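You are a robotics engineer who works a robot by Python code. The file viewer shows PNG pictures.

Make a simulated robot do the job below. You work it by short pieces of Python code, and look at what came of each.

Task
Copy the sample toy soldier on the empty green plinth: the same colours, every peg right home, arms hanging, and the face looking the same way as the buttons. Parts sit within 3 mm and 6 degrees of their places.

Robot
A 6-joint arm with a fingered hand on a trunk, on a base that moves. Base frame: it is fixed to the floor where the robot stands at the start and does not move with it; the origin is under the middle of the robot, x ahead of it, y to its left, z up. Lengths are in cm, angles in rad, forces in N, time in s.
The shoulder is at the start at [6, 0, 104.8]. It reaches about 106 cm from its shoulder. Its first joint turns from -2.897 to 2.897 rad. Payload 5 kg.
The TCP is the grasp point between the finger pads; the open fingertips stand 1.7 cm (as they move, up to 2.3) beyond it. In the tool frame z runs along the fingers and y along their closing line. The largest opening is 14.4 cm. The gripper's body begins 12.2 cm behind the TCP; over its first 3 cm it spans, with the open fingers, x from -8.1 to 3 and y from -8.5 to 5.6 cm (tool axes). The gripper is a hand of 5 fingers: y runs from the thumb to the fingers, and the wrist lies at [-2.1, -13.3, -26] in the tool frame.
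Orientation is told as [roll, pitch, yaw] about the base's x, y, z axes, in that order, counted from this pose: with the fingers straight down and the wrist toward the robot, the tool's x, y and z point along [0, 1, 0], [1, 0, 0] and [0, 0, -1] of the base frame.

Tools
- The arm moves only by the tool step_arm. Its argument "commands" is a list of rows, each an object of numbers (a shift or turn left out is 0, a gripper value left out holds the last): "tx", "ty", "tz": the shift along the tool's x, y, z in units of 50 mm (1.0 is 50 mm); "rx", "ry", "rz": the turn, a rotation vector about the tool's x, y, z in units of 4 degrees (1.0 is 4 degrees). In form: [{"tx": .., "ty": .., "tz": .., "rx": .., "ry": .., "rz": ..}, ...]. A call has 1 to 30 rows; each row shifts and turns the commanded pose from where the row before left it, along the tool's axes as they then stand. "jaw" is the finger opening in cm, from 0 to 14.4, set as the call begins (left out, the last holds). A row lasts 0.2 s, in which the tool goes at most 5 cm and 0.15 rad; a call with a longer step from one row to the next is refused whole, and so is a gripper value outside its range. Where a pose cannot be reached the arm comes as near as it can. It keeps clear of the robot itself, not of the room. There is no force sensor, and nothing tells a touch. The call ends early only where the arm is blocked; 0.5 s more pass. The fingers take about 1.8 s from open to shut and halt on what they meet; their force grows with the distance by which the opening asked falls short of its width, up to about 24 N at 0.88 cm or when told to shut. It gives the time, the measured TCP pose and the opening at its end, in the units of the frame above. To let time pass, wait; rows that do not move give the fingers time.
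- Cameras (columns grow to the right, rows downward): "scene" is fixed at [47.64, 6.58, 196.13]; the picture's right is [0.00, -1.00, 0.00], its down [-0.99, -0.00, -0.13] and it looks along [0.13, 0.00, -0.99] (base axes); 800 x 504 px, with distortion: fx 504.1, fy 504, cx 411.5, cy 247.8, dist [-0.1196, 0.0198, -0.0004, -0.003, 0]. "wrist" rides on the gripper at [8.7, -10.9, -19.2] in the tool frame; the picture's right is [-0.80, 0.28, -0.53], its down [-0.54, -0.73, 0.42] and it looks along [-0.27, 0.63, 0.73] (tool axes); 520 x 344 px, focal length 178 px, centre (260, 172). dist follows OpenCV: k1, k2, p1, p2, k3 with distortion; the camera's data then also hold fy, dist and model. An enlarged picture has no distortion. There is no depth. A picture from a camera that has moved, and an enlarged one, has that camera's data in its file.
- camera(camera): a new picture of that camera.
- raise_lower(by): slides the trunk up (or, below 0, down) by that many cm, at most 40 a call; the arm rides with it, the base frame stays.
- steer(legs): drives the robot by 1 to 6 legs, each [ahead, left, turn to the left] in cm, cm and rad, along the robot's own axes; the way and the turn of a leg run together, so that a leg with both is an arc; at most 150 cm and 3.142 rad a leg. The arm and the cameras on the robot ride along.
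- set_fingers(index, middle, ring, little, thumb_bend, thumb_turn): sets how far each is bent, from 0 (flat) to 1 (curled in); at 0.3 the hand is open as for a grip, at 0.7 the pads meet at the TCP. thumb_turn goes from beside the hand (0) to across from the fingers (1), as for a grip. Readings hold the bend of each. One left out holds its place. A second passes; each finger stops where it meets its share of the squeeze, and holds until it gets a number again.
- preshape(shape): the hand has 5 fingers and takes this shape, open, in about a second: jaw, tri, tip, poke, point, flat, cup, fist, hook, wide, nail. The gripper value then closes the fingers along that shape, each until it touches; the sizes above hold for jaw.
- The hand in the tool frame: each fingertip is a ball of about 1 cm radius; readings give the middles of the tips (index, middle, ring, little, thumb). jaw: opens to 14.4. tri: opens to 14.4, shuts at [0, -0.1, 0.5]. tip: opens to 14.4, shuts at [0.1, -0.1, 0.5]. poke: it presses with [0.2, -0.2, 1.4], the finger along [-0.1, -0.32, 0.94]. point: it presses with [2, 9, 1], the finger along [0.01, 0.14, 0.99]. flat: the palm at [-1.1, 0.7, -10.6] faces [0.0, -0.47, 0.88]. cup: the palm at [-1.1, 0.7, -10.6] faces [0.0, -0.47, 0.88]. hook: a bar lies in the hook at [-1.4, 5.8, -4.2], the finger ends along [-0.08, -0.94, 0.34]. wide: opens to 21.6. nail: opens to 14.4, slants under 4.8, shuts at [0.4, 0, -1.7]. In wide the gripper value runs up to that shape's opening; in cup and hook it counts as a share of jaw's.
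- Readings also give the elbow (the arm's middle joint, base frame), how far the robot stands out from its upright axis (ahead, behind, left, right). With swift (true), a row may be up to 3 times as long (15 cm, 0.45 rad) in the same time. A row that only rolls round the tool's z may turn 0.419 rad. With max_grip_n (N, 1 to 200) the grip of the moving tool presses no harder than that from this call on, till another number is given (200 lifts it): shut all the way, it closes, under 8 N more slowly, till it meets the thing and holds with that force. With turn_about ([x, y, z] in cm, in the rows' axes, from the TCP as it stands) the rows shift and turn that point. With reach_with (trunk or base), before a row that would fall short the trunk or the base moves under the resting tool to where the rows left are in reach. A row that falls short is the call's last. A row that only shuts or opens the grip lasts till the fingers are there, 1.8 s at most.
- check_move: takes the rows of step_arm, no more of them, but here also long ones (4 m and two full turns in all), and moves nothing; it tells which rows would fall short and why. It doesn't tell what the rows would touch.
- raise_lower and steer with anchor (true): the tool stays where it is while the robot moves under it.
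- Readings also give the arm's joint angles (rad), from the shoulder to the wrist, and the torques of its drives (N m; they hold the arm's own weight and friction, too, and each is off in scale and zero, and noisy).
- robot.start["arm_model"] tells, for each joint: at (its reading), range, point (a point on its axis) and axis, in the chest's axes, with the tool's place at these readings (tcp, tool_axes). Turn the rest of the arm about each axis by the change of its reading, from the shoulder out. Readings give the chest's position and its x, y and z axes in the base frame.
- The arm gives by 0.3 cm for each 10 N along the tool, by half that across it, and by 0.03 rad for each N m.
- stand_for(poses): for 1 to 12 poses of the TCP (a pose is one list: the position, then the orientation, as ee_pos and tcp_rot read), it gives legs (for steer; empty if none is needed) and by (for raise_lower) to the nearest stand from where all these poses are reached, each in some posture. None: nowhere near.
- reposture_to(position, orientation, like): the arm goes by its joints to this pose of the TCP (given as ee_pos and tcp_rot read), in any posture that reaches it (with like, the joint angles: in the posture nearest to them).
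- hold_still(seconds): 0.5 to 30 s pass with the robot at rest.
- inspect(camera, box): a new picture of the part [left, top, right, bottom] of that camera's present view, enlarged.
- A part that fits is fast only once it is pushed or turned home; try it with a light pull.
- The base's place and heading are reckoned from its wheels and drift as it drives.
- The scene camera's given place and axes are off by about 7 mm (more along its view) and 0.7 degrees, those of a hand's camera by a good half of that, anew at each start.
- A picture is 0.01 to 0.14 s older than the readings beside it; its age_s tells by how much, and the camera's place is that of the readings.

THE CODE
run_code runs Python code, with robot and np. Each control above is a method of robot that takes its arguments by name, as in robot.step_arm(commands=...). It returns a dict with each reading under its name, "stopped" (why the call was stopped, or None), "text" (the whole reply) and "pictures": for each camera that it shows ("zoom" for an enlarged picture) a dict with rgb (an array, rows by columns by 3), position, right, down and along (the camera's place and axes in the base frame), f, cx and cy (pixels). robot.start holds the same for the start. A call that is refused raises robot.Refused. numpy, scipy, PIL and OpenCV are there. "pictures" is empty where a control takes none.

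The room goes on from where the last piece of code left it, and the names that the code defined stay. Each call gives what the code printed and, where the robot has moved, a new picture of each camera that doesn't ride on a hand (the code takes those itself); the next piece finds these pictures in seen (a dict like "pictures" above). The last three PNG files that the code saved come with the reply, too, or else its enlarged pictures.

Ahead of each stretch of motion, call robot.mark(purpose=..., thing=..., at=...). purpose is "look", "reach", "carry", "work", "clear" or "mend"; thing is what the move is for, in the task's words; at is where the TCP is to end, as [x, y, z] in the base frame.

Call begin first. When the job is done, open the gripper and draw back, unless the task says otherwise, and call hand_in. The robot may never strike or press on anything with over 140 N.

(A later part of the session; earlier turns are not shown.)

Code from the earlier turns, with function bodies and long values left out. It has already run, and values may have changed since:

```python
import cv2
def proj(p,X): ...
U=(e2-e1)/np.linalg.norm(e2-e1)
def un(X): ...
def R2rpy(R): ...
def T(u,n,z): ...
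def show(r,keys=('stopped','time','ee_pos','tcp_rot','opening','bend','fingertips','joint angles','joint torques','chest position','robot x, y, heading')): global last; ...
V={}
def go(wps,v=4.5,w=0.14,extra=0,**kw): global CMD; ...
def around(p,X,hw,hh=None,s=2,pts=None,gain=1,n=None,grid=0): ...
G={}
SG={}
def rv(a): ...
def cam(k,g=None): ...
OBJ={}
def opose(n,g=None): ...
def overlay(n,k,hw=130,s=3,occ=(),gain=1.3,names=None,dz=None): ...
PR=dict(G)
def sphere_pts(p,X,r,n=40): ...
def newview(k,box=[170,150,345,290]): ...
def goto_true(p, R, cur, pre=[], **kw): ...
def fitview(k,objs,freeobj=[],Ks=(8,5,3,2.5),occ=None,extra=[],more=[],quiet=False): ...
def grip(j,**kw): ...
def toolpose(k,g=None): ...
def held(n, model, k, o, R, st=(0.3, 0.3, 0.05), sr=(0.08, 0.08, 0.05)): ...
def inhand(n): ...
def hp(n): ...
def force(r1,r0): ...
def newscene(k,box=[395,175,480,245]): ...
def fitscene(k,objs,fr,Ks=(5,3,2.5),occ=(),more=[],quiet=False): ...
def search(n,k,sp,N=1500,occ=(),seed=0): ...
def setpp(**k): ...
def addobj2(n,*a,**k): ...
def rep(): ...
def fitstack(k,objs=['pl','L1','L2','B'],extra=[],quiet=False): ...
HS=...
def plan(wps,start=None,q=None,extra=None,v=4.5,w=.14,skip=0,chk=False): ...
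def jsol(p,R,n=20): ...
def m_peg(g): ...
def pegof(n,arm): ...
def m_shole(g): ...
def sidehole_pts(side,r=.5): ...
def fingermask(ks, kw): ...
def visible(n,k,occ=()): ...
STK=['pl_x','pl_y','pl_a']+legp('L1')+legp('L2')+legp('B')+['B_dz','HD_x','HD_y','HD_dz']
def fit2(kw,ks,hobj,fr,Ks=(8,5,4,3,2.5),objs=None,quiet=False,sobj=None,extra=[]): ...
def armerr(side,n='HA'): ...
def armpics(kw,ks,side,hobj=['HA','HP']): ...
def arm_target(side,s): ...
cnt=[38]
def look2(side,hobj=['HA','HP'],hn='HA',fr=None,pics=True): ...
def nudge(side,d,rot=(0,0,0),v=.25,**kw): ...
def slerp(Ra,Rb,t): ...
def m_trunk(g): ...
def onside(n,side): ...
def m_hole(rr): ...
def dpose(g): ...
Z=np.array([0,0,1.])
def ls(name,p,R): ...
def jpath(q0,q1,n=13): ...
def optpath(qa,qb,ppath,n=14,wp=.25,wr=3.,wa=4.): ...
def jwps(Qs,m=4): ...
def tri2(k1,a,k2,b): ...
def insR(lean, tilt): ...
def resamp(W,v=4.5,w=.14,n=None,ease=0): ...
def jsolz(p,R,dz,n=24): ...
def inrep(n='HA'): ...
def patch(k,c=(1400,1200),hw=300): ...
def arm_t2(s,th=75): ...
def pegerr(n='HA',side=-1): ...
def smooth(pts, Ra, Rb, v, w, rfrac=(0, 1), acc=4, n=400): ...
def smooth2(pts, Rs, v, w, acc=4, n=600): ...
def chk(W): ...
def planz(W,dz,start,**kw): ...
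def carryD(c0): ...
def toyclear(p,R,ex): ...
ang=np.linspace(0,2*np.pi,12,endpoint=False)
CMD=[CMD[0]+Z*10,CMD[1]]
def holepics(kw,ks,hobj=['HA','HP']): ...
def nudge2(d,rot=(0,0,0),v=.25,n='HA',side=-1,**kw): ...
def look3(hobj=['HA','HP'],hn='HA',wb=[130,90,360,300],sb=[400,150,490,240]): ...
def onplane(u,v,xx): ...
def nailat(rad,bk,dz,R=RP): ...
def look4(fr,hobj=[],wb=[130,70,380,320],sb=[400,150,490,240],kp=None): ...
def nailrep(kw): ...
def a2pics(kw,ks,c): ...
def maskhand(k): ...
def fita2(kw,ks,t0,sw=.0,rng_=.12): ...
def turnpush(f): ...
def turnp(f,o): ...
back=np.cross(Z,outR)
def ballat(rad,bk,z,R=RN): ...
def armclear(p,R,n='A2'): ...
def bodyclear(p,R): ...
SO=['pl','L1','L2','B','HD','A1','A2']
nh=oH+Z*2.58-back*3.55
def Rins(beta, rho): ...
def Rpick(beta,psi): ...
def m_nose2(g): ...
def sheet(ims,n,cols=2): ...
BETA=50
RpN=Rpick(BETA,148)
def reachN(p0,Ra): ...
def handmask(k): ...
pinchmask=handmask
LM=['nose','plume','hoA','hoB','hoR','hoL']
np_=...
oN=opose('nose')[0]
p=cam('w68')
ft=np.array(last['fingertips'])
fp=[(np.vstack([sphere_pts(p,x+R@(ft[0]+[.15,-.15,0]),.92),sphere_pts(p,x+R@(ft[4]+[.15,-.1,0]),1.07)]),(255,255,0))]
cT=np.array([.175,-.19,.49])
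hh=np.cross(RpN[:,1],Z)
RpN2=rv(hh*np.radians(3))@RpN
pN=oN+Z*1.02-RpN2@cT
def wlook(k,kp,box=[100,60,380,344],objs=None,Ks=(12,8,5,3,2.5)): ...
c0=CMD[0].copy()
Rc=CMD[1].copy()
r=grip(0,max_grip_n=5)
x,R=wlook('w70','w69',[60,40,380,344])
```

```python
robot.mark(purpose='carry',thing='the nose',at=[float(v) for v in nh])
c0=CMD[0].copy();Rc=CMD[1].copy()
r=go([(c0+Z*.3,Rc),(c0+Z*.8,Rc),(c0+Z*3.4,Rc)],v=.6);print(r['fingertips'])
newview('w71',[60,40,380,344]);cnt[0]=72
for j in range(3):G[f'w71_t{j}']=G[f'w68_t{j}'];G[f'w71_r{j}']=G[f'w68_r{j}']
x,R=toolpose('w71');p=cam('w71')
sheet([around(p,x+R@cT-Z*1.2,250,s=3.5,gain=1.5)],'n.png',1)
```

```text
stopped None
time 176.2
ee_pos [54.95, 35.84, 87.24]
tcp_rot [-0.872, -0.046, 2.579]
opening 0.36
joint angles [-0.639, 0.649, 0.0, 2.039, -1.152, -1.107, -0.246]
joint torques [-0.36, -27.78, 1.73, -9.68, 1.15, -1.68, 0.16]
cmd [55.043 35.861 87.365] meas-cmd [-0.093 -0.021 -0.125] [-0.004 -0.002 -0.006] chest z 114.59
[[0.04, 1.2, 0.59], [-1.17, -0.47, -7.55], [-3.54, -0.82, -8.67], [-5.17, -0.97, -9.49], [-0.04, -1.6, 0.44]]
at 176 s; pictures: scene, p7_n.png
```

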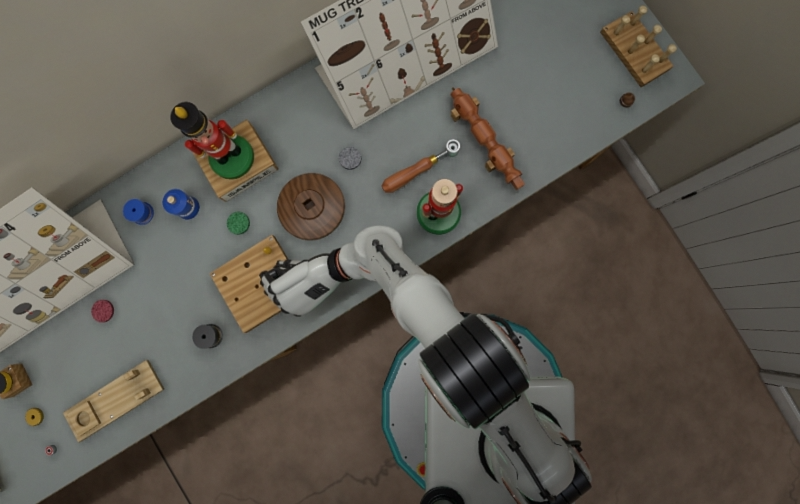

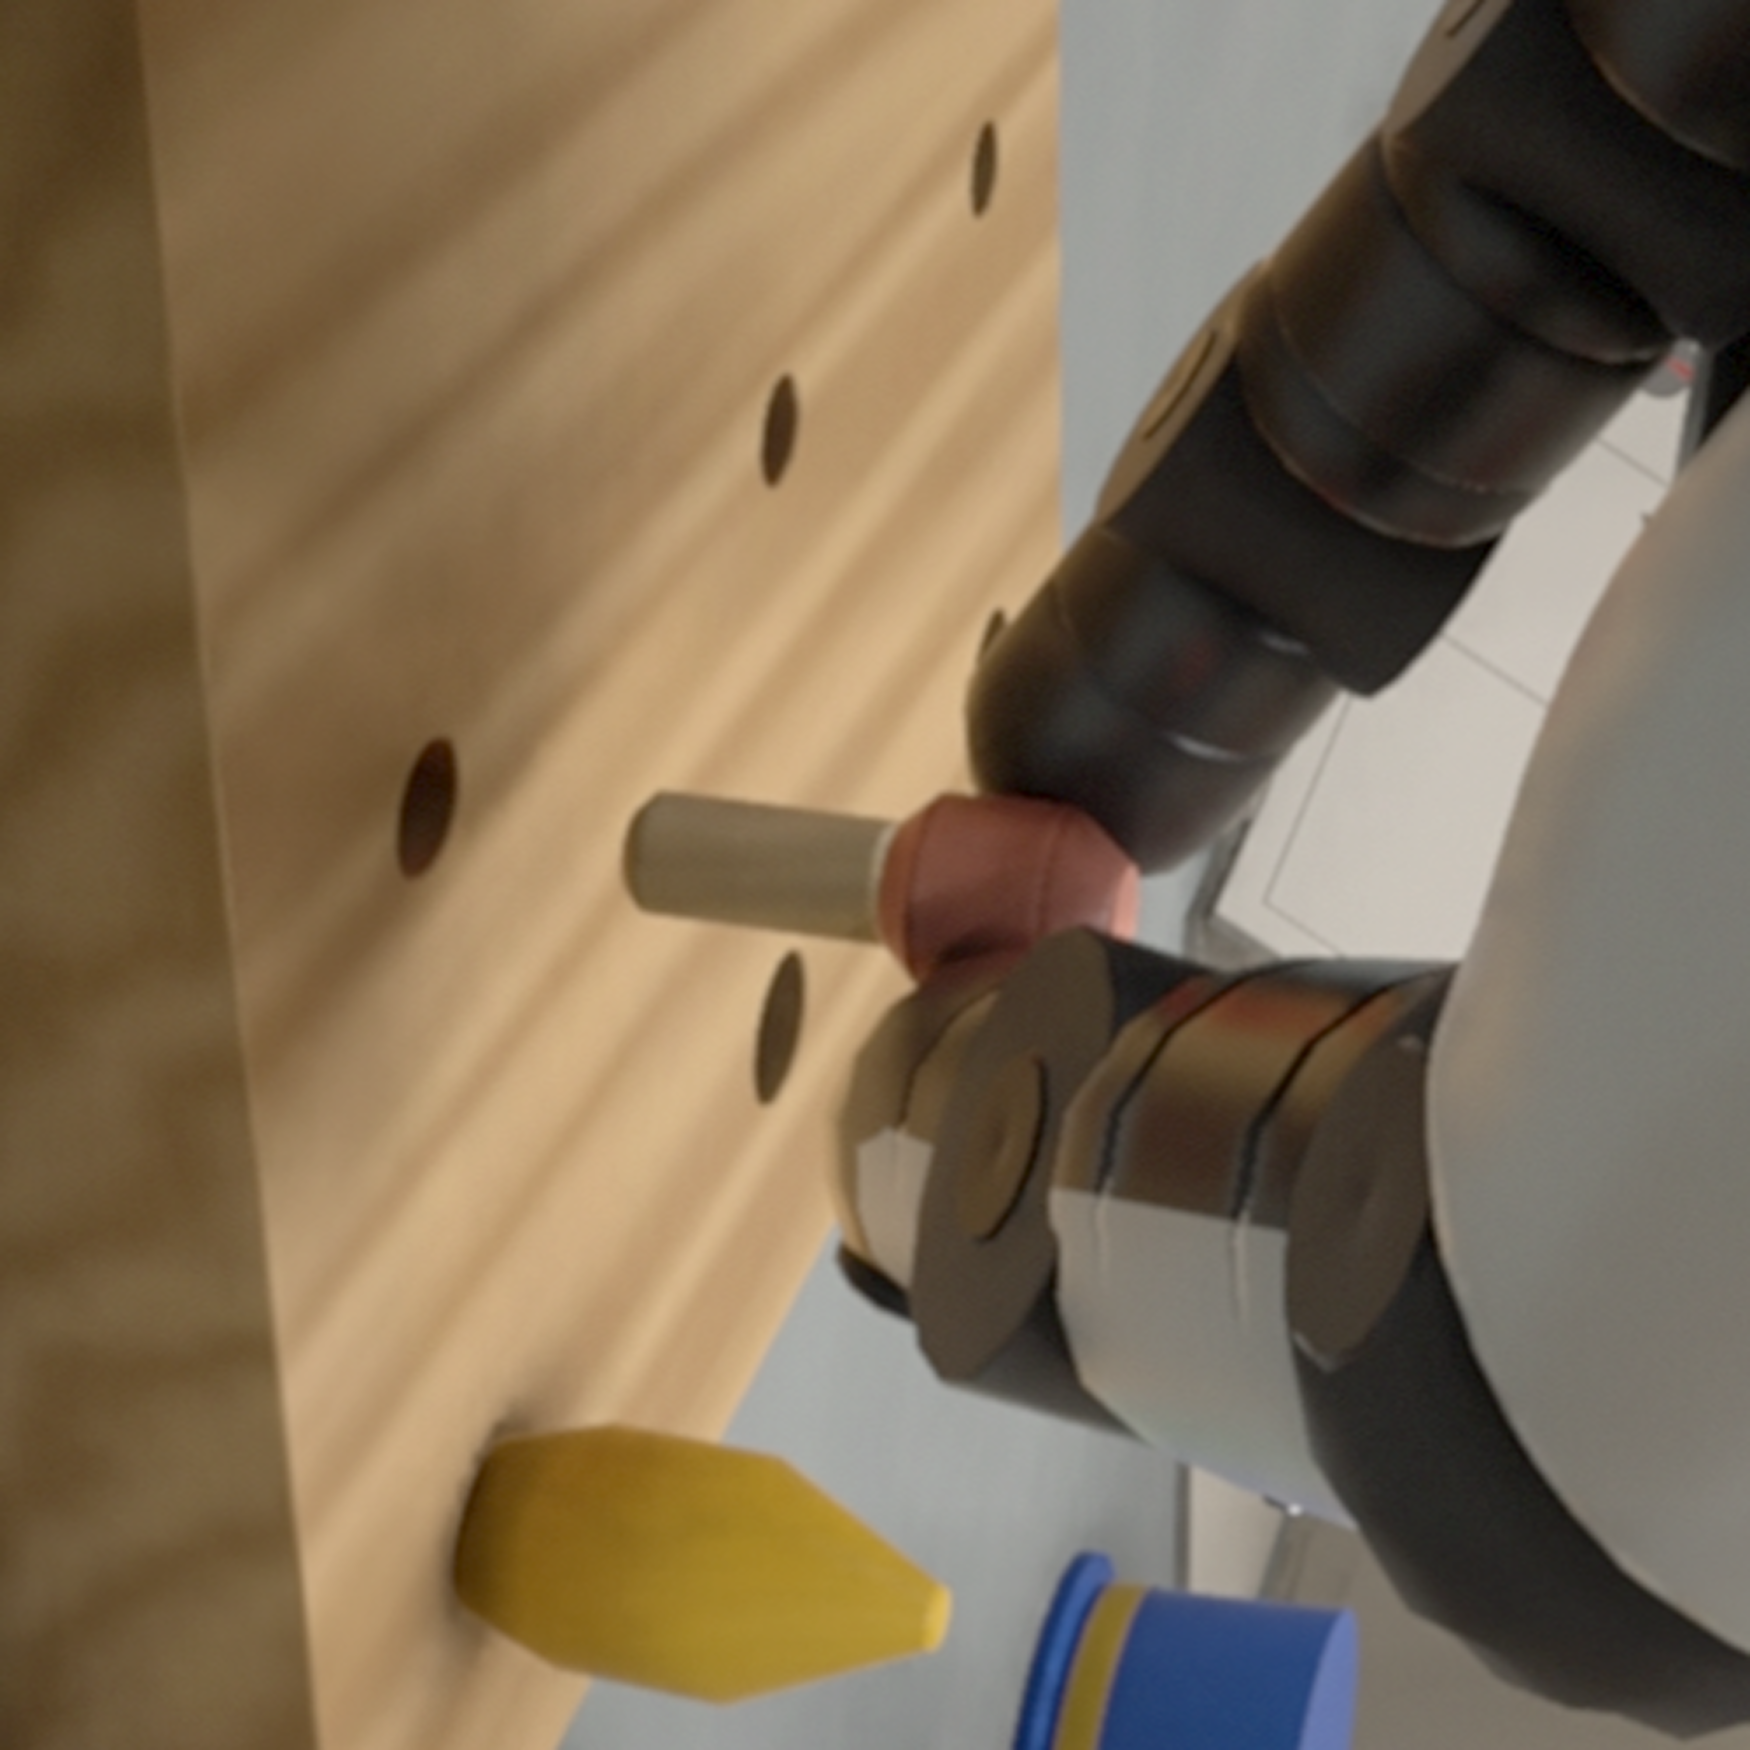

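```python
def m_nosep(g):
    pr=[(g['q_r']-.1,-g['q_l']),(g['q_r'],-g['q_l']+.12),(g['q_r'],-.001),(g['n_r0'],0),(g['n_r1'],g['n_h1']),(g['n_r2'],g['n_h2']),(g['n_r3'],g['n_h'])]
    return dict(prof=pr,circ=[pr[0]+(0,'sil'),pr[1]+(0,'sil'),pr[3]+(0,'sil'),pr[4]+(0,'sil'),pr[5]+(0,'sil'),pr[6]],sil=[0,1,3,4,5],small=True)
setpp(q_r=(.37,.04),q_l=(1.5,.2))
addobj2('hoN',m_hole('o_r2'),oN[0],oN[1],'zb')
def pinchmask(k,sh=0):
    x,R=toolpose(k);p=cam(k);ft=np.array(V[k]['read']['fingertips']);t=ft[4]+[.15,-.1,0]
    Q=np.vstack([sphere_pts(p,x+R@np.array(c),r_) for c,r_ in((t,1.15),(t+[0,-1.1,-2.8],1.58),(t+[0,-2.6,-7],1.9))])
    V[k]['fm']=[(cv2.convexHull(Q.astype(np.float32))[:,0],1e3)]
pinchmask('w71')
fitview('w71',['plume','hoA','hoB','hoR','hoN'],Ks=(12,8,5,3,2.5),occ=['plume'])
x,R=toolpose('w71');x0,R0v=toolpose('w70')
held('HN',m_nosep,'w71',R0v.T@(oN+Z*.08-x0),R0v.T,st=(.12,.08,.12),sr=(.03,.03,.03))
search('HN','w71',{'HN_t0':.15,'HN_t1':.1,'HN_r0':.05,'HN_r1':.05,'q_l':.2},N=1200,occ=['HN'])
PR['HN_r0']=PR['HN_r1']=0.
fitscene('w71',['HN'],hp('HN')+['q_l','q_r'],Ks=(6,4,3,2.5),occ=['HN'])
o,Rh=inhand('HN');print(o,Rh[:,2],'rim centre',o+Rh[:,2],'world axis',opose('HN')[1][:,2])
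a=overlay('HN','w71',150,3,gain=1.5,occ=['HN'])
fitstack('s12',SO,['HD_x','HD_y'])
def facepts(g=None):
    g=g or G;o,R=opose('HD',g);f=R@rv([0,0,g['k_a']])[:,0];return o+R[:,2]*g['k_h'],f,R[:,2]
print(opose('HD')[1],G['HD_a'],[k for k in G if k.startswith('k_')])
ims=[a]
for k,hw in(('w46',100),('s12',75),('w60',100)):
    ims.append(around(cam(k),opose('HD')[0]+Z*2.58-back*2.3,hw,s=450/hw,gain=1.4))
sheet(ims,'n.png',2)
```

```text
[(('plume', 'w71'), 162, 0.3), (('hoA', 'w71'), 48, 0.54), (('hoB', 'w71'), 48, 0.92), (('hoR', 'w71'), 48, 0.42), (('hoN', 'w71'), 48, 0.18)]
{'w71_t0': (-0.023, 0.009), 'w71_t1': (0.128, 0.022), 'w71_t2': (0.028, 0.01), 'w71_r0': (0.001, 0.001), 'w71_r1': (0.001, 0.001), 'w71_r2': (0.0, 0.001)}
search 2.7329825058369286 [ 0.934 -0.256  0.052  0.034  1.806]
[(('HN', 'w71'), 161, 0.18)]
{'HN_t0': (0.947, 0.034), 'HN_t1': (-0.295, 0.044), 'HN_t2': (1.022, 0.078), 'HN_r0': (0.018, 0.024), 'HN_r1': (-0.014, 0.017), 'HN_r2': (-0.022, 0.021), 'q_l': (1.832, 0.02), 'q_r': (0.387, 0.005)}
[ 0.947 -0.295  1.022] [-0.758  0.074 -0.648] rim centre [ 0.189 -0.221  0.374] world axis [-0.027  0.007  1.   ]
[(('pl', 's12'), 168, 0.16), (('L1', 's12'), 35, 0.11), (('B', 's12'), 163, 0.21), (('HD', 's12'), 234, 0.14), (('A1', 's12'), 223, 0.54), (('A2', 's12'), 130, 0.44)]
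{'pl_x': (69.508, 0.006), 'pl_y': (0.308, 0.005), 'pl_a': (-1.046, 0.001), 'L1_x': (-0.01, 0.016), 'L1_y': (-0.037, 0.014), 'L1_tx': (0.003, 0.012), 'L1_ty': (0.002, 0.006), 'L2_x': (0.0, 0.03), 'L2_y': (0.0, 0.03), 'L2_tx': (0.0, 0.02), 'L2_ty': (0.0, 0.02), 'B_x': (-0.018, 0.009), 'B_y': (0.014, 0.008), 'B_tx': (0.001, 0.001), 'B_ty': (-0.001, 0.001), 'HD_x': (0.018, 0.01), 'HD_y': (-0.022, 0.009)}
[[-0.854  0.521 -0.001]
 [-0.521 -0.854 -0.001]
 [-0.001 -0.     1.   ]] -0.012217304763960306 ['k_r']
at 176 s; pictures: p8_n.png
```

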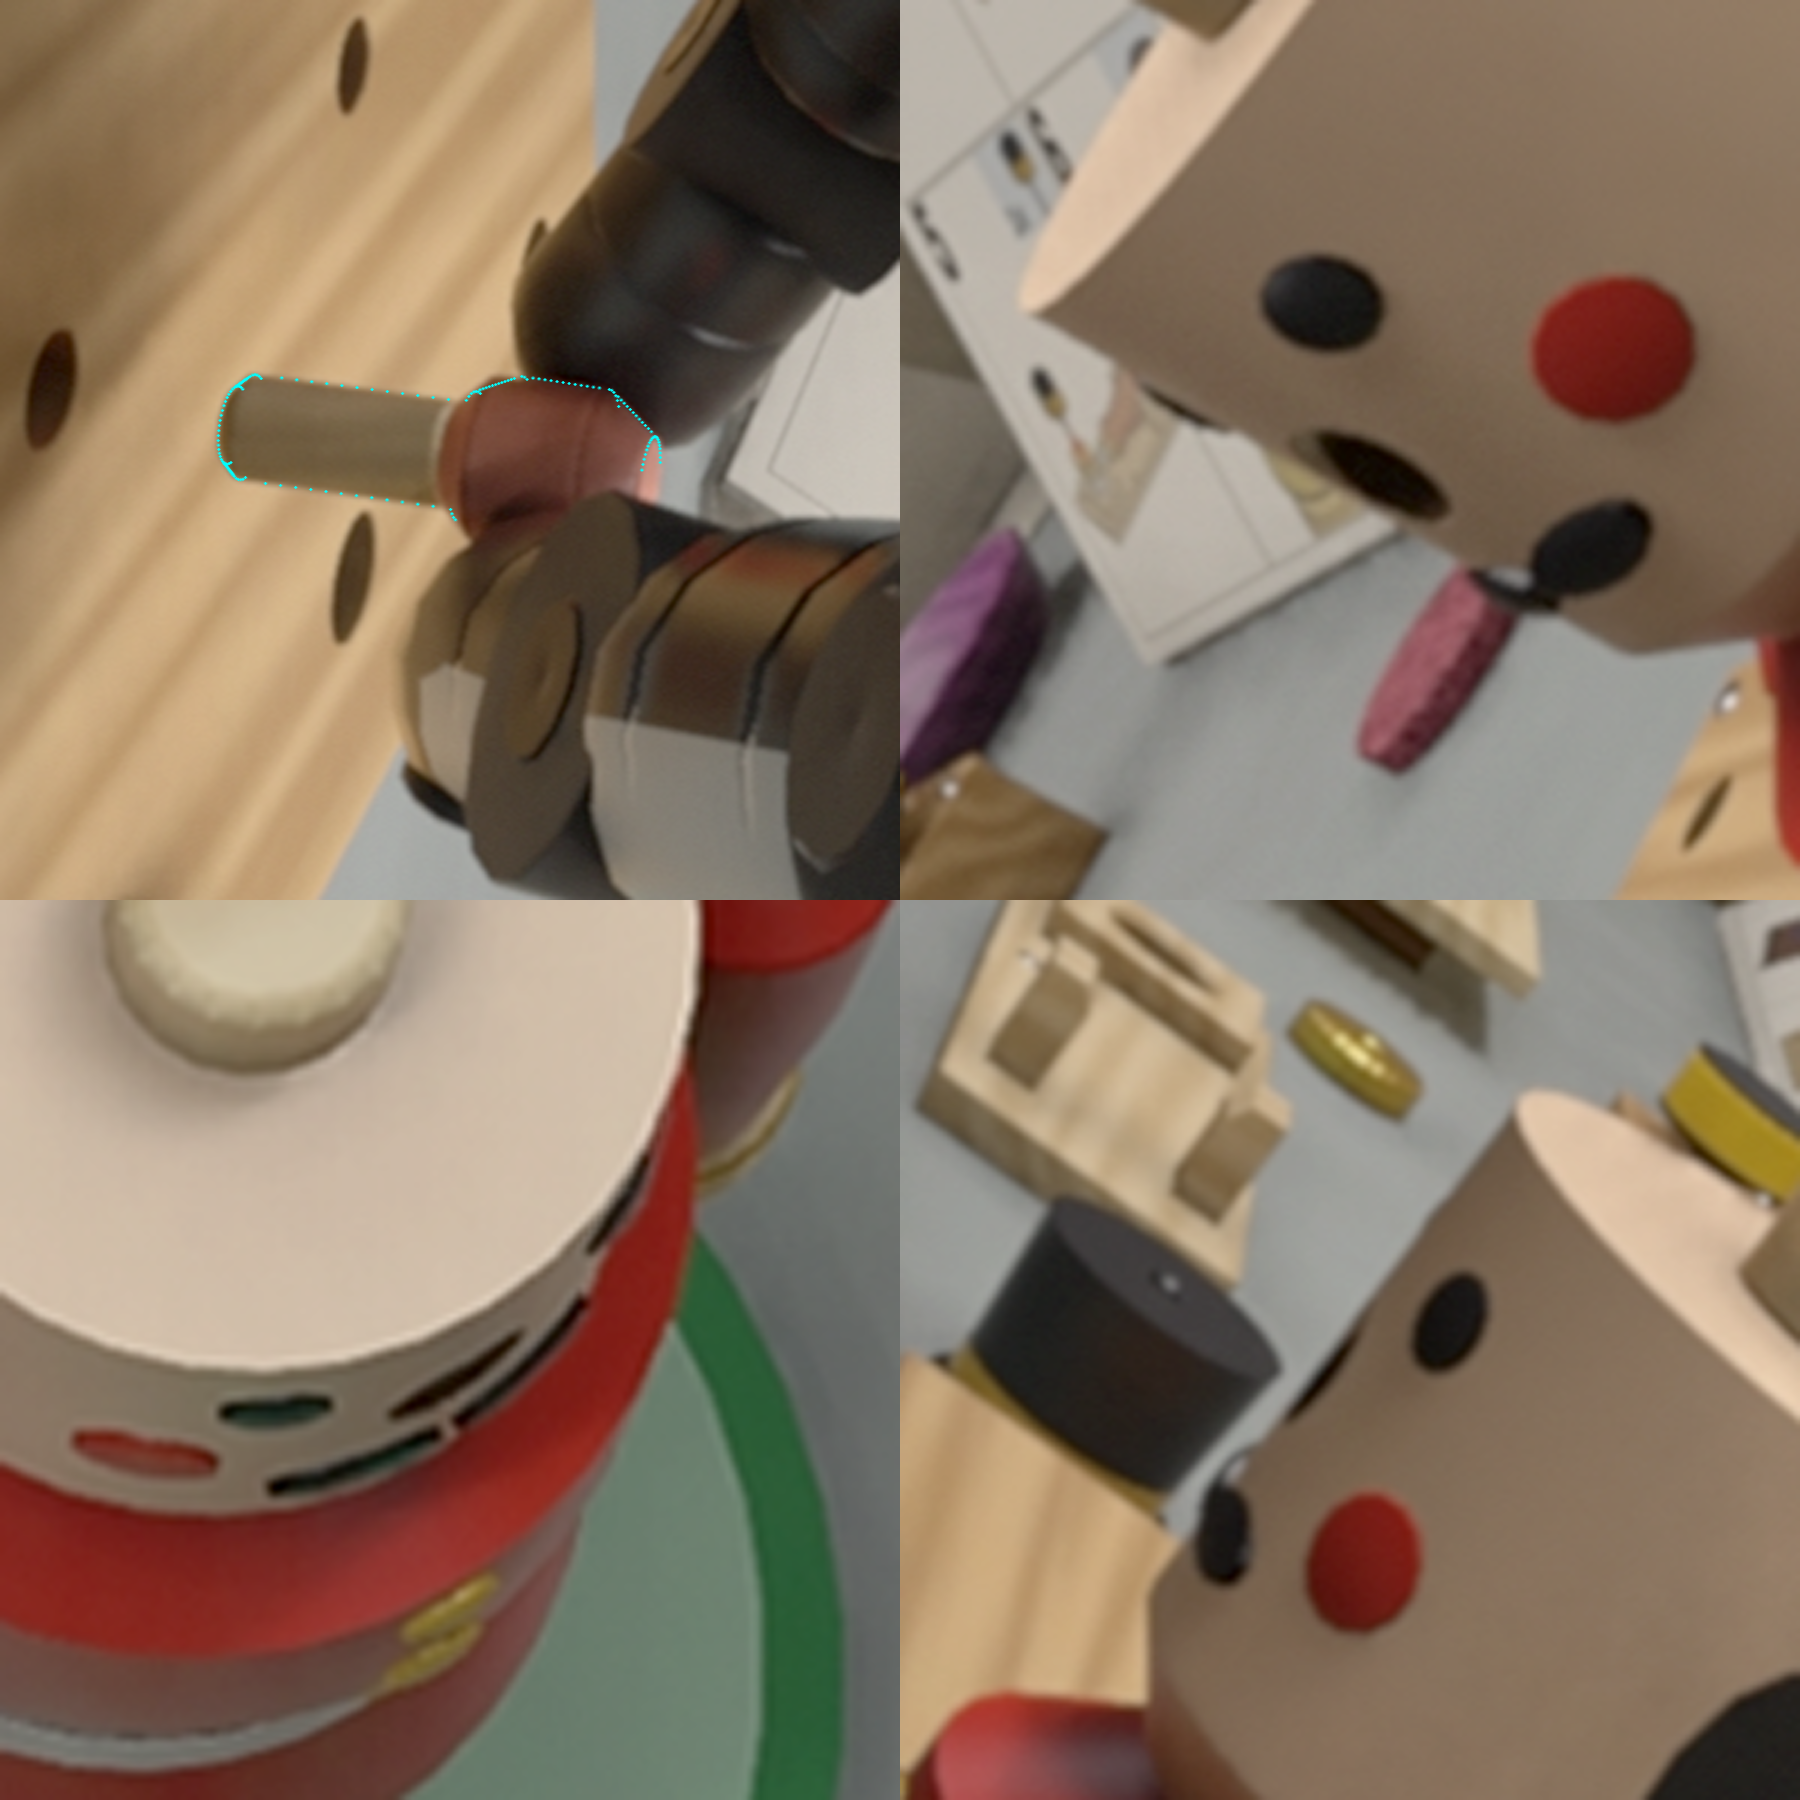

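```python
def m_nosep(g):
    pr=[(g['q_r']-.1,-g['q_l']),(g['q_r'],-g['q_l']+.12),(g['q_r'],g['q_h0']-.001),(g['q_r0'],g['q_h0']),(g['n_r1'],g['q_h1']),(g['n_r2'],g['n_h2']),(g['n_r3'],g['n_h'])]
    return dict(prof=pr,circ=[pr[0]+(0,'sil'),pr[1]+(0,'sil'),pr[3]+(0,'sil'),pr[4]+(0,'sil'),pr[5]+(0,'sil'),pr[6]],sil=[0,1,3,4,5],small=True)
setpp(q_h0=(-.12,.06),q_r0=(.42,.03),q_h1=(.17,.06));OBJ['HN']['m']=m_nosep
PR['q_l']=G['q_l']
fitscene('w71',['HN'],hp('HN')+['q_l','q_r','q_h0','q_r0','q_h1'],Ks=(4,3,2.5),occ=['HN'])
setpp(F_h=(2.58,.2),F_a=(0.,.1))
def facehole(g=None):
    g=g or G;o,R=opose('HD',g);f=R@rv([0,0,g['F_a']])[:,0];return o+R[:,2]*g['F_h'],f,R[:,2]
def holering(r=.42,dep=0.,n=40):
    c,f,u=facehole();l=np.cross(u,f);a=np.linspace(0,2*np.pi,n,endpoint=False)
    return c+np.outer(r*np.cos(a),l)+np.outer(r*np.sin(a),u)+np.outer(np.sqrt(G['h_r']**2-(r*np.cos(a))**2)-dep,f)
def darkfit(k,free=('F_a','F_h'),rg=(.12,.3)):
    p=cam(k);im=cv2.GaussianBlur(p['rgb'].astype(np.float32).sum(2),(0,0),.8);best=None;x0=[G['F_a'],G['F_h']]
    for it,s in enumerate((1,.2)):
        for a in x0[0]+s*np.linspace(-rg[0],rg[0],17):
            for h in x0[1]+s*np.linspace(-rg[1],rg[1],17):
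                G['F_a'],G['F_h']=a,h
                def smp(P):
                    uv=proj(p,P).astype(np.float32);return cv2.remap(im,uv[:,0][None],uv[:,1][None],cv2.INTER_LINEAR).mean()
                sc=smp(holering(.56))-smp(holering(.36))
                if best is None or sc>best[0]:best=(sc,a,h)
        x0=best[1:]
    G['F_a'],G['F_h']=x0;f=facehole()[1];print(k,'score',round(float(best[0])),'a',round(float(x0[0]),3),'h',round(float(x0[1]),3),'az',round(float(np.degrees(np.arctan2(f[1],f[0]))%360),1));return x0
ims=[overlay('HN','w71',110,3,gain=1.5,occ=['HN'])]
for k,hw in(('w46',55),('s12',55)):
    G['F_a']=0;G['F_h']=2.58;darkfit(k);p=cam(k)
    ims.append(around(p,facehole()[0]+facehole()[1]*2.3,hw,s=330/hw,gain=1.4,pts=[(proj(p,holering(.5)),(255,255,0))]))
sheet(ims,'n.png',3)
f=-np.cross(Z,-opose('B')[1][:,0]);print('body front az',np.degrees(np.arctan2(f[1],f[0]))%360)
```

```text
[(('HN', 'w71'), 162, 0.13)]
{'HN_t0': (0.913, 0.038), 'HN_t1': (-0.263, 0.047), 'HN_t2': (1.078, 0.083), 'HN_r0': (0.014, 0.024), 'HN_r1': (-0.021, 0.018), 'HN_r2': (-0.018, 0.021), 'q_l': (1.854, 0.023), 'q_r': (0.389, 0.005), 'q_h0': (-0.122, 0.022), 'q_r0': (0.396, 0.011), 'q_h1': (0.16, 0.024)}
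w46 score 121 a 0.033 h 2.49 az 213.3
s12 score 93 a -0.006 h 2.49 az 211.0
body front az 212.06766180596563
at 176 s; pictures: p9_n.png
```

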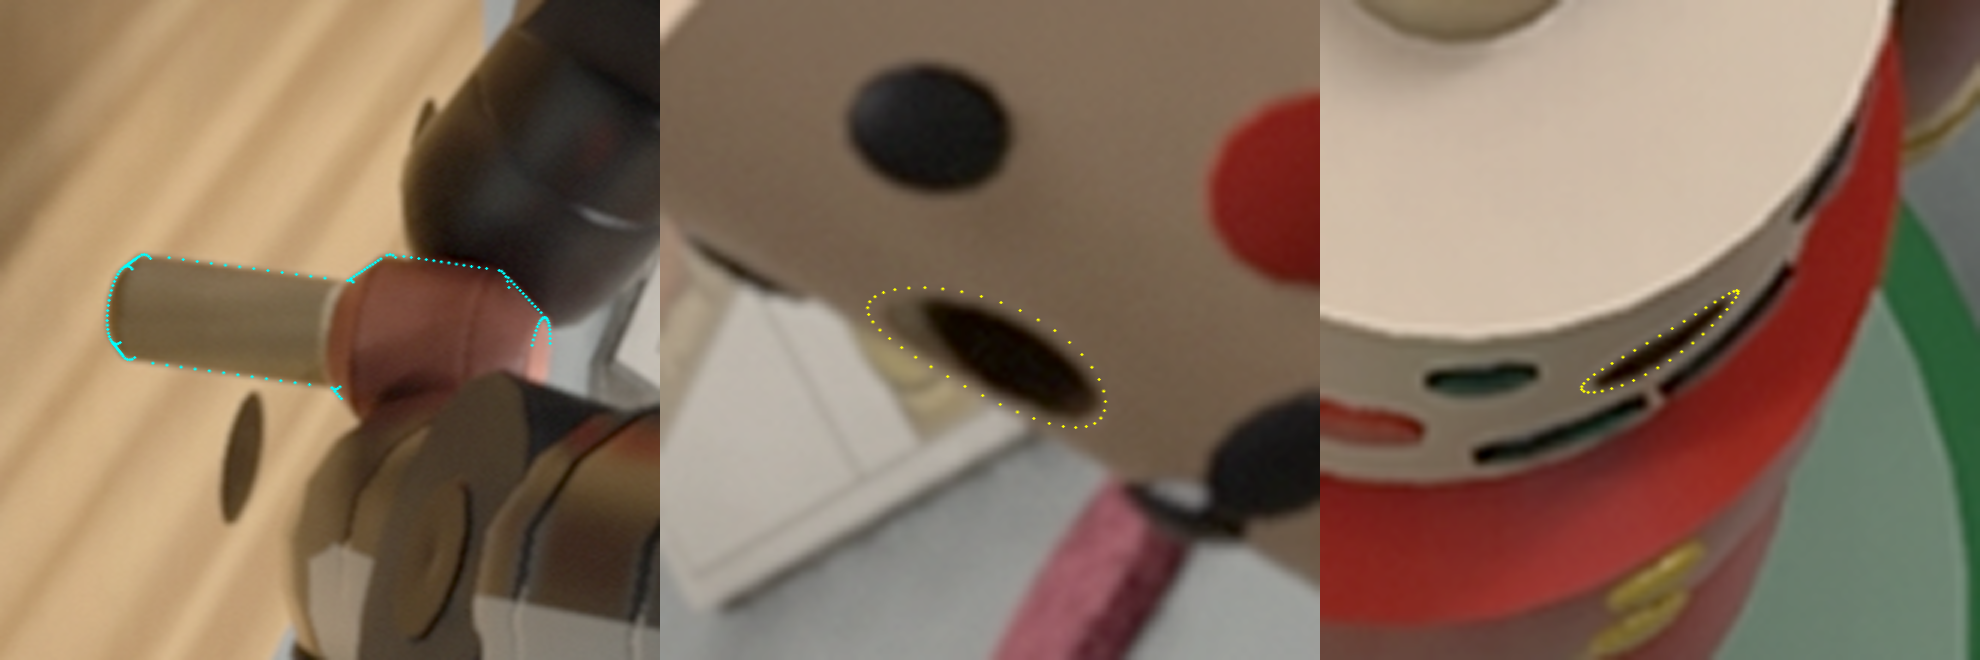

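```python
G['F_a']=PR['F_a']=0.0;G['F_h']=PR['F_h']=2.5
oB,RB=opose('B');outR=-RB[:,0];back=np.cross(Z,outR)
def nose_tool(s,rho):
    c,f,u=facehole();oh_,Rh=inhand('HN');R=Rins(BETA,rho)
    a=R@Rh[:,2];ax=np.cross(a,f);R=rv(ax/np.linalg.norm(ax)*np.arcsin(np.linalg.norm(ax)))@R
    return c+f*(2.52+s)-R@oh_,R
def noseerr():
    c,f,u=facehole();F=np.stack([-f,np.cross(u,-f),u],1);o,R=opose('HN');tip=o-R[:,2]*G['q_l']
    print('origin (in,left,up)',F.T@(o-c-f*2.52),'tip to mouth',F.T@(tip-c-f*2.4),'peg dir deg (left,up)',np.degrees((F.T@-R[:,2])[1:]));return F
exT=np.array([[.2,1.05,.6,.93],[.13,-1.7,.44,1.07],[.35,1.55,-.5,.93],[.85,2.6,-3.3,.97],[.13,-2.3,-1,1.07]]+[[.65+s,2.0+1.02*np.cos(a),-1.55+1.02*np.sin(a),0] for a in ang for s in(-1.05,1.05)]+[[1.3+s,3.2+1.1*np.cos(a),-5+1.1*np.sin(a),0] for a in ang for s in(-1.1,1.1)]+[[.13+s,-2.95+1.2*np.cos(a),-2.4+1.2*np.sin(a),0] for a in ang for s in(-1.2,1.2)])
for rho in(105,120,135,150):
    d=toyclear(*nose_tool(0,rho),exT);print(rho,d.min().round(2),d.argmin(),np.sort(d)[:4],[np.round(q,2).tolist() for q in jsol(*nose_tool(0,rho),20) if q[4]<0])
RHO=135;pi_,Ri=nose_tool(2.9,RHO);print(un(pi_))
c0=CMD[0].copy();Rc=CMD[1].copy();f=facehole()[1]
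Wc=smooth2([c0,T(3,63,92),T(14,56.5,97),T(27,51.5,99.5),pi_+f*1.6-U*2.5,pi_+f*.6,pi_],[Rc,slerp(Rc,Ri,.1),slerp(Rc,Ri,.42),slerp(Rc,Ri,.8),slerp(Rc,Ri,.98),Ri,Ri],3.5,.13,acc=3)
exN=np.array([[2.3,-.4,2.3,.4],[1.5,-.3,1.6,.4]])
print(len(Wc));Q=plan(Wc,v=4.9,w=.149,extra=exN,chk=True);print(Q[::4,:6]);print([round(float(toyclear(*w,np.vstack([exT,exN])).min()),1) for w in Wc])
```

```text
105 -0.01 1 [-0.006  0.161  0.607  0.796] [[0.33, 0.54, 2.1, -1.61, -1.54, -1.94]]
120 0.05 1 [0.054 0.206 0.387 0.633] [[0.35, 0.7, 2.02, -1.46, -1.8, -1.8]]
135 0.14 1 [0.135 0.261 0.448 0.624] [[0.35, 0.86, 1.96, -1.27, -2.06, -1.63]]
150 0.22 1 [0.215 0.311 0.789 0.863] [[0.33, 1.01, 1.91, -1.01, -2.35, -1.4]]
[36.971 51.956 99.606]
18
rows 18 max err 0.00 max dq 0.16 min|q5| 1.12 end [ 0.404  0.843  2.014 -1.318 -2.059 -1.668]
{'table': (4.1, 0, 21), 'board': (1.5, 0, 21), 'plume': (4.0, 0, 2), 'toy': (0.3, 17, 21)}
every row is in reach
fingertips at the last pose, as now bent (base frame): [[63.3, -2.0, 98.9], [60.7, -9.8, 96.7], [58.6, -11.0, 97.5], [57.0, -11.8, 98.1], [64.3, -3.8, 101.0]]
[[-0.628  0.639  2.051 -1.154 -1.119 -0.264]
 [-0.465  0.405  2.33  -1.118 -1.222 -0.621]
 [-0.071  0.416  2.487 -1.166 -1.521 -1.206]
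 [ 0.282  0.638  2.334 -1.319 -1.818 -1.626]
 [ 0.418  0.838  2.03  -1.334 -2.057 -1.68 ]]
[29.9, 28.9, 27.3, 25.1, 22.6, 20.0, 17.5, 15.0, 12.6, 10.4, 8.7, 7.3, 6.5, 5.8, 3.7, 2.5, 1.6, 0.8]
at 176 s; pictures: scene
```

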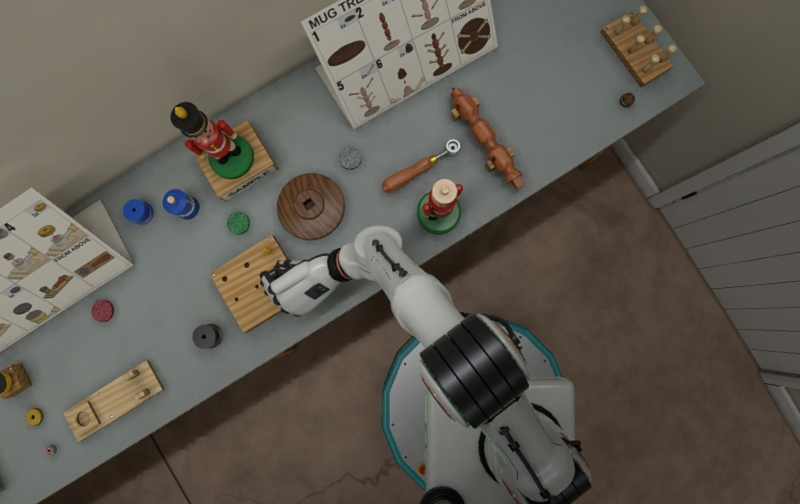

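```python
def toydist(P):
    d=P-opose('B')[0];return np.hypot(np.maximum(np.hypot(d[:,0],d[:,1])-4.8,0),np.maximum(d[:,2]-13.7,0))
cl=[float((toydist(p+HS[:,:3]@R.T)-HS[:,3])[HS[:,2]<-6].min()) for p,R in Wc];print(np.round(cl,1),HS[-4:])
print([np.round(un(p+R@[8.8,-11,-19.1]),0).tolist() for p,R in Wc[::2]])
if min(cl)>1.5:
    r=go(Wc,v=4.9,w=.149);print(r['fingertips'])
    kw,ks='w72','sv72';cnt[0]=73;newview(kw,[80,60,380,344]);OBJ['HN']['k']=kw;newscene(ks,[400,160,490,245])
    def nosepics(kw,ks,hw=(130,110)):
        al=SO+['HN'];ims=[];c,f,u=facehole()
        for k,h in zip((kw,ks),hw):
            pts=[]
            for n in al:
                p,uv,nr,ok=visible(n,k,al);pts.append((uv[ok],(0,255,255)))
            pts.append((proj(p,holering(.5)),(255,255,0)));ims.append(around(p,c+f*3.2,h,s=470/h,pts=pts,gain=1.4))
        sheet(ims,'n.png',2)
    nosepics(kw,ks,(400,160))
```

```text
[6.5 6.2 6.2 6.5 7.  7.6 7.3 7.3 7.7 6.9 6.4 6.4 6.7 7.3 7.5 7.  6.4 5.6] [[ -2.1  -9.  -20.5   4.3]
 [ -2.1 -13.3 -26.    6. ]
 [  8.8 -11.  -19.1   3. ]
 [  4.  -10.  -20.    1.8]]
[[19.0, 52.0, 93.0], [21.0, 50.0, 95.0], [26.0, 47.0, 96.0], [32.0, 45.0, 96.0], [38.0, 43.0, 95.0], [44.0, 43.0, 95.0], [49.0, 43.0, 94.0], [55.0, 44.0, 93.0], [59.0, 46.0, 93.0]]
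stopped None
time 180.3
ee_pos [63.59, -3.43, 99.53]
tcp_rot [-2.36, 0.787, 2.216]
opening 0.2
joint angles [0.408, 0.833, 0.0, 2.025, -1.326, -2.056, -1.672]
joint torques [-0.29, -25.93, 1.46, -4.77, 0.91, -1.64, -0.07]
cmd [63.683 -3.295 99.606] meas-cmd [-0.093 -0.135 -0.076] [-0.004 -0.002  0.002] chest z 114.45
[[0.06, 1.3, 0.71], [-1.21, -0.28, -8.02], [-3.58, -0.73, -9.11], [-5.25, -0.96, -9.73], [-0.04, -1.6, 0.44]]
at 180 s; pictures: scene, p10_n.png
```

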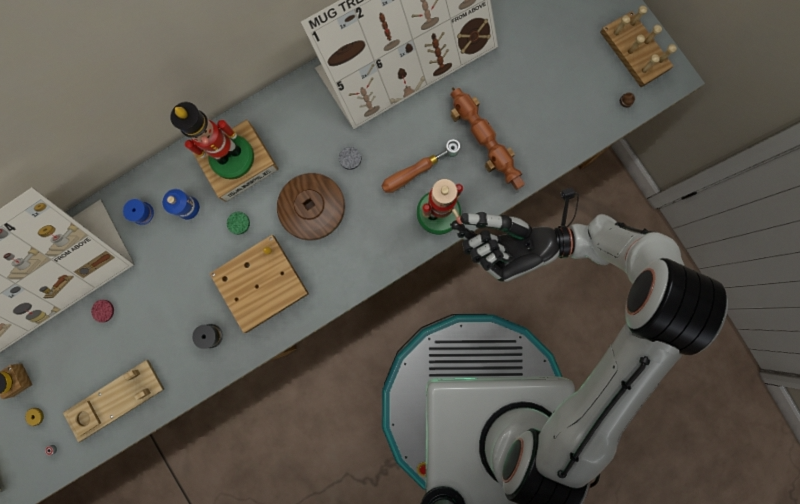

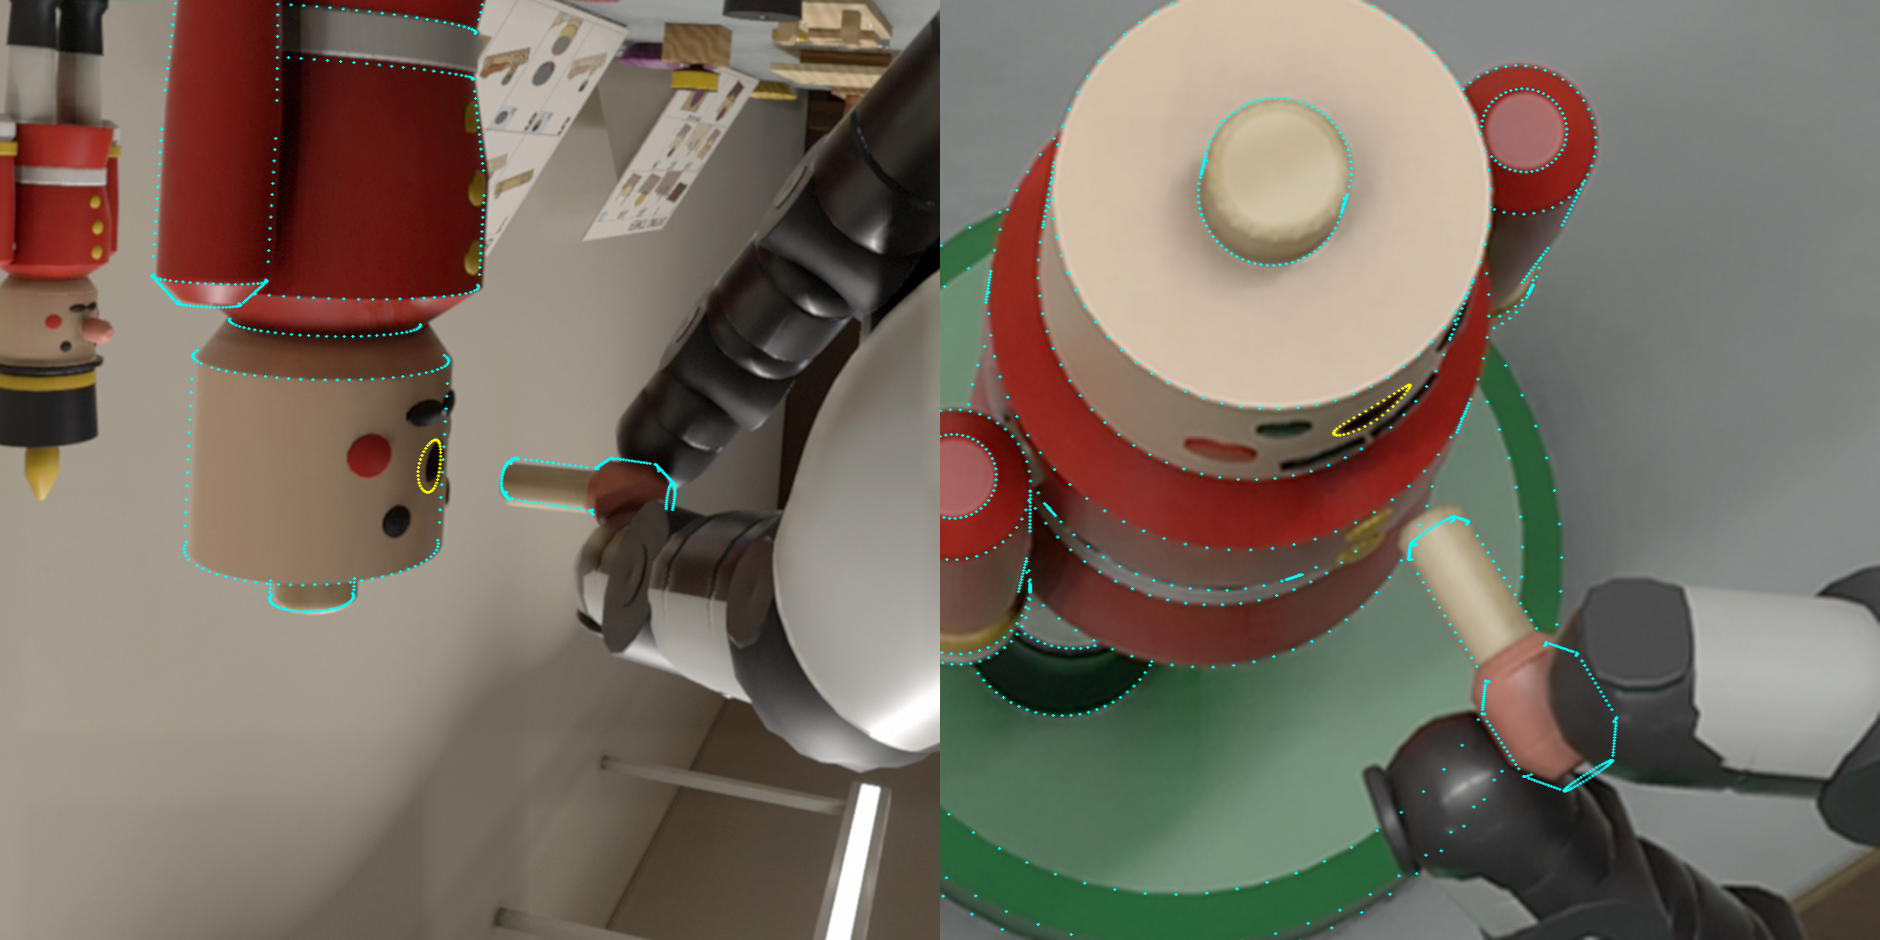

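```python
def fitnose(kw,ks,first=False):
    pinchmask(kw)
    for a in hp('HN')+['pl_x','pl_y','pl_a']:PR[a]=G[a]
    fitview(kw,SO,Ks=(14,10,6,4),occ=SO+['HN'],quiet=True)
    fr=hp('HN')+STK+(['q_l'] if first else [])
    fit2(kw,ks,['HN'],fr,Ks=(8,6,4,3),quiet=True);fit2(kw,ks,['HN'],fr,Ks=(2.5,),quiet=not first)
    o,Rh=inhand('HN');print('tool',toolpose(kw)[0],'inhand',o,Rh[:,2]);print({a:round(float(G[a]),3) for a in STK if not a.startswith('L')})
for j in range(3):SG[f'HN_r{j}']=.05
fitnose(kw,ks,True)
a1=darkfit(kw,rg=(.06,.15));a2=darkfit(ks,rg=(.06,.15))
G['F_a']=a2[0];G['F_h']=a1[1];noseerr();nosepics(kw,ks,(120,100))
```

```text
[(('pl', 'w72'), 55, 0.27), (('L1', 'w72'), 65, 0.24), (('L2', 'w72'), 100, 0.3), (('B', 'w72'), 143, 1.01), (('HD', 'w72'), 146, 0.61), (('A2', 'w72'), 278, 0.68), (('HN', 'w72'), 155, 0.35), (('pl', 'sv72'), 124, 0.15), (('L1', 'sv72'), 36, 0.09), (('B', 'sv72'), 161, 0.2), (('HD', 'sv72'), 231, 0.17), (('A1', 'sv72'), 225, 0.5), (('A2', 'sv72'), 130, 0.47), (('HN', 'sv72'), 178, 0.27)]
{'w72_t0': (0.086, 0.005), 'w72_t1': (0.091, 0.014), 'w72_t2': (0.02, 0.01), 'w72_r0': (0.003, 0.001), 'w72_r1': (0.003, 0.0), 'w72_r2': (-0.0, 0.001), 'HN_t0': (0.911, 0.006), 'HN_t1': (-0.3, 0.007), 'HN_t2': (1.144, 0.013), 'HN_r0': (0.027, 0.038), 'HN_r1': (-0.035, 0.005), 'HN_r2': (-0.035, 0.033), 'pl_x': (69.516, 0.004), 'pl_y': (0.302, 0.004), 'pl_a': (-1.047, 0.001), 'L1_x': (-0.011, 0.011), 'L1_y': (-0.043, 0.007), 'L1_tx': (0.002, 0.005), 'L1_ty': (0.002, 0.002), 'L2_x': (0.002, 0.019), 'L2_y': (0.024, 0.011), 'L2_tx': (0.003, 0.005), 'L2_ty': (0.0, 0.002), 'B_x': (-0.003, 0.005), 'B_y': (0.008, 0.006), 'B_tx': (0.001, 0.001), 'B_ty': (-0.002, 0.001), 'B_dz': (0.04, 0.01), 'HD_x': (0.021, 0.006), 'HD_y': (-0.024, 0.006), 'HD_dz': (0.074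, 0.007), 'q_l': (1.838, 0.006)}
tool [63.419 -3.222 99.705] inhand [ 0.911 -0.3    1.144] [-0.743  0.09  -0.663]
{'pl_x': 69.516, 'pl_y': 0.302, 'pl_a': -1.047, 'B_x': -0.003, 'B_y': 0.008, 'B_tx': 0.001, 'B_ty': -0.002, 'B_dz': 0.04, 'HD_x': 0.021, 'HD_y': -0.024, 'HD_dz': 0.074}
w72 score 101 a -0.01 h 2.489 az 210.7
sv72 score 81 a -0.009 h 2.496 az 210.8
origin (in,left,up) [-3.052  0.169  0.214] tip to mouth [-1.335  0.179  0.259] peg dir deg (left,up) [0.311 1.401]
at 180 s; pictures: p11_n.png
```

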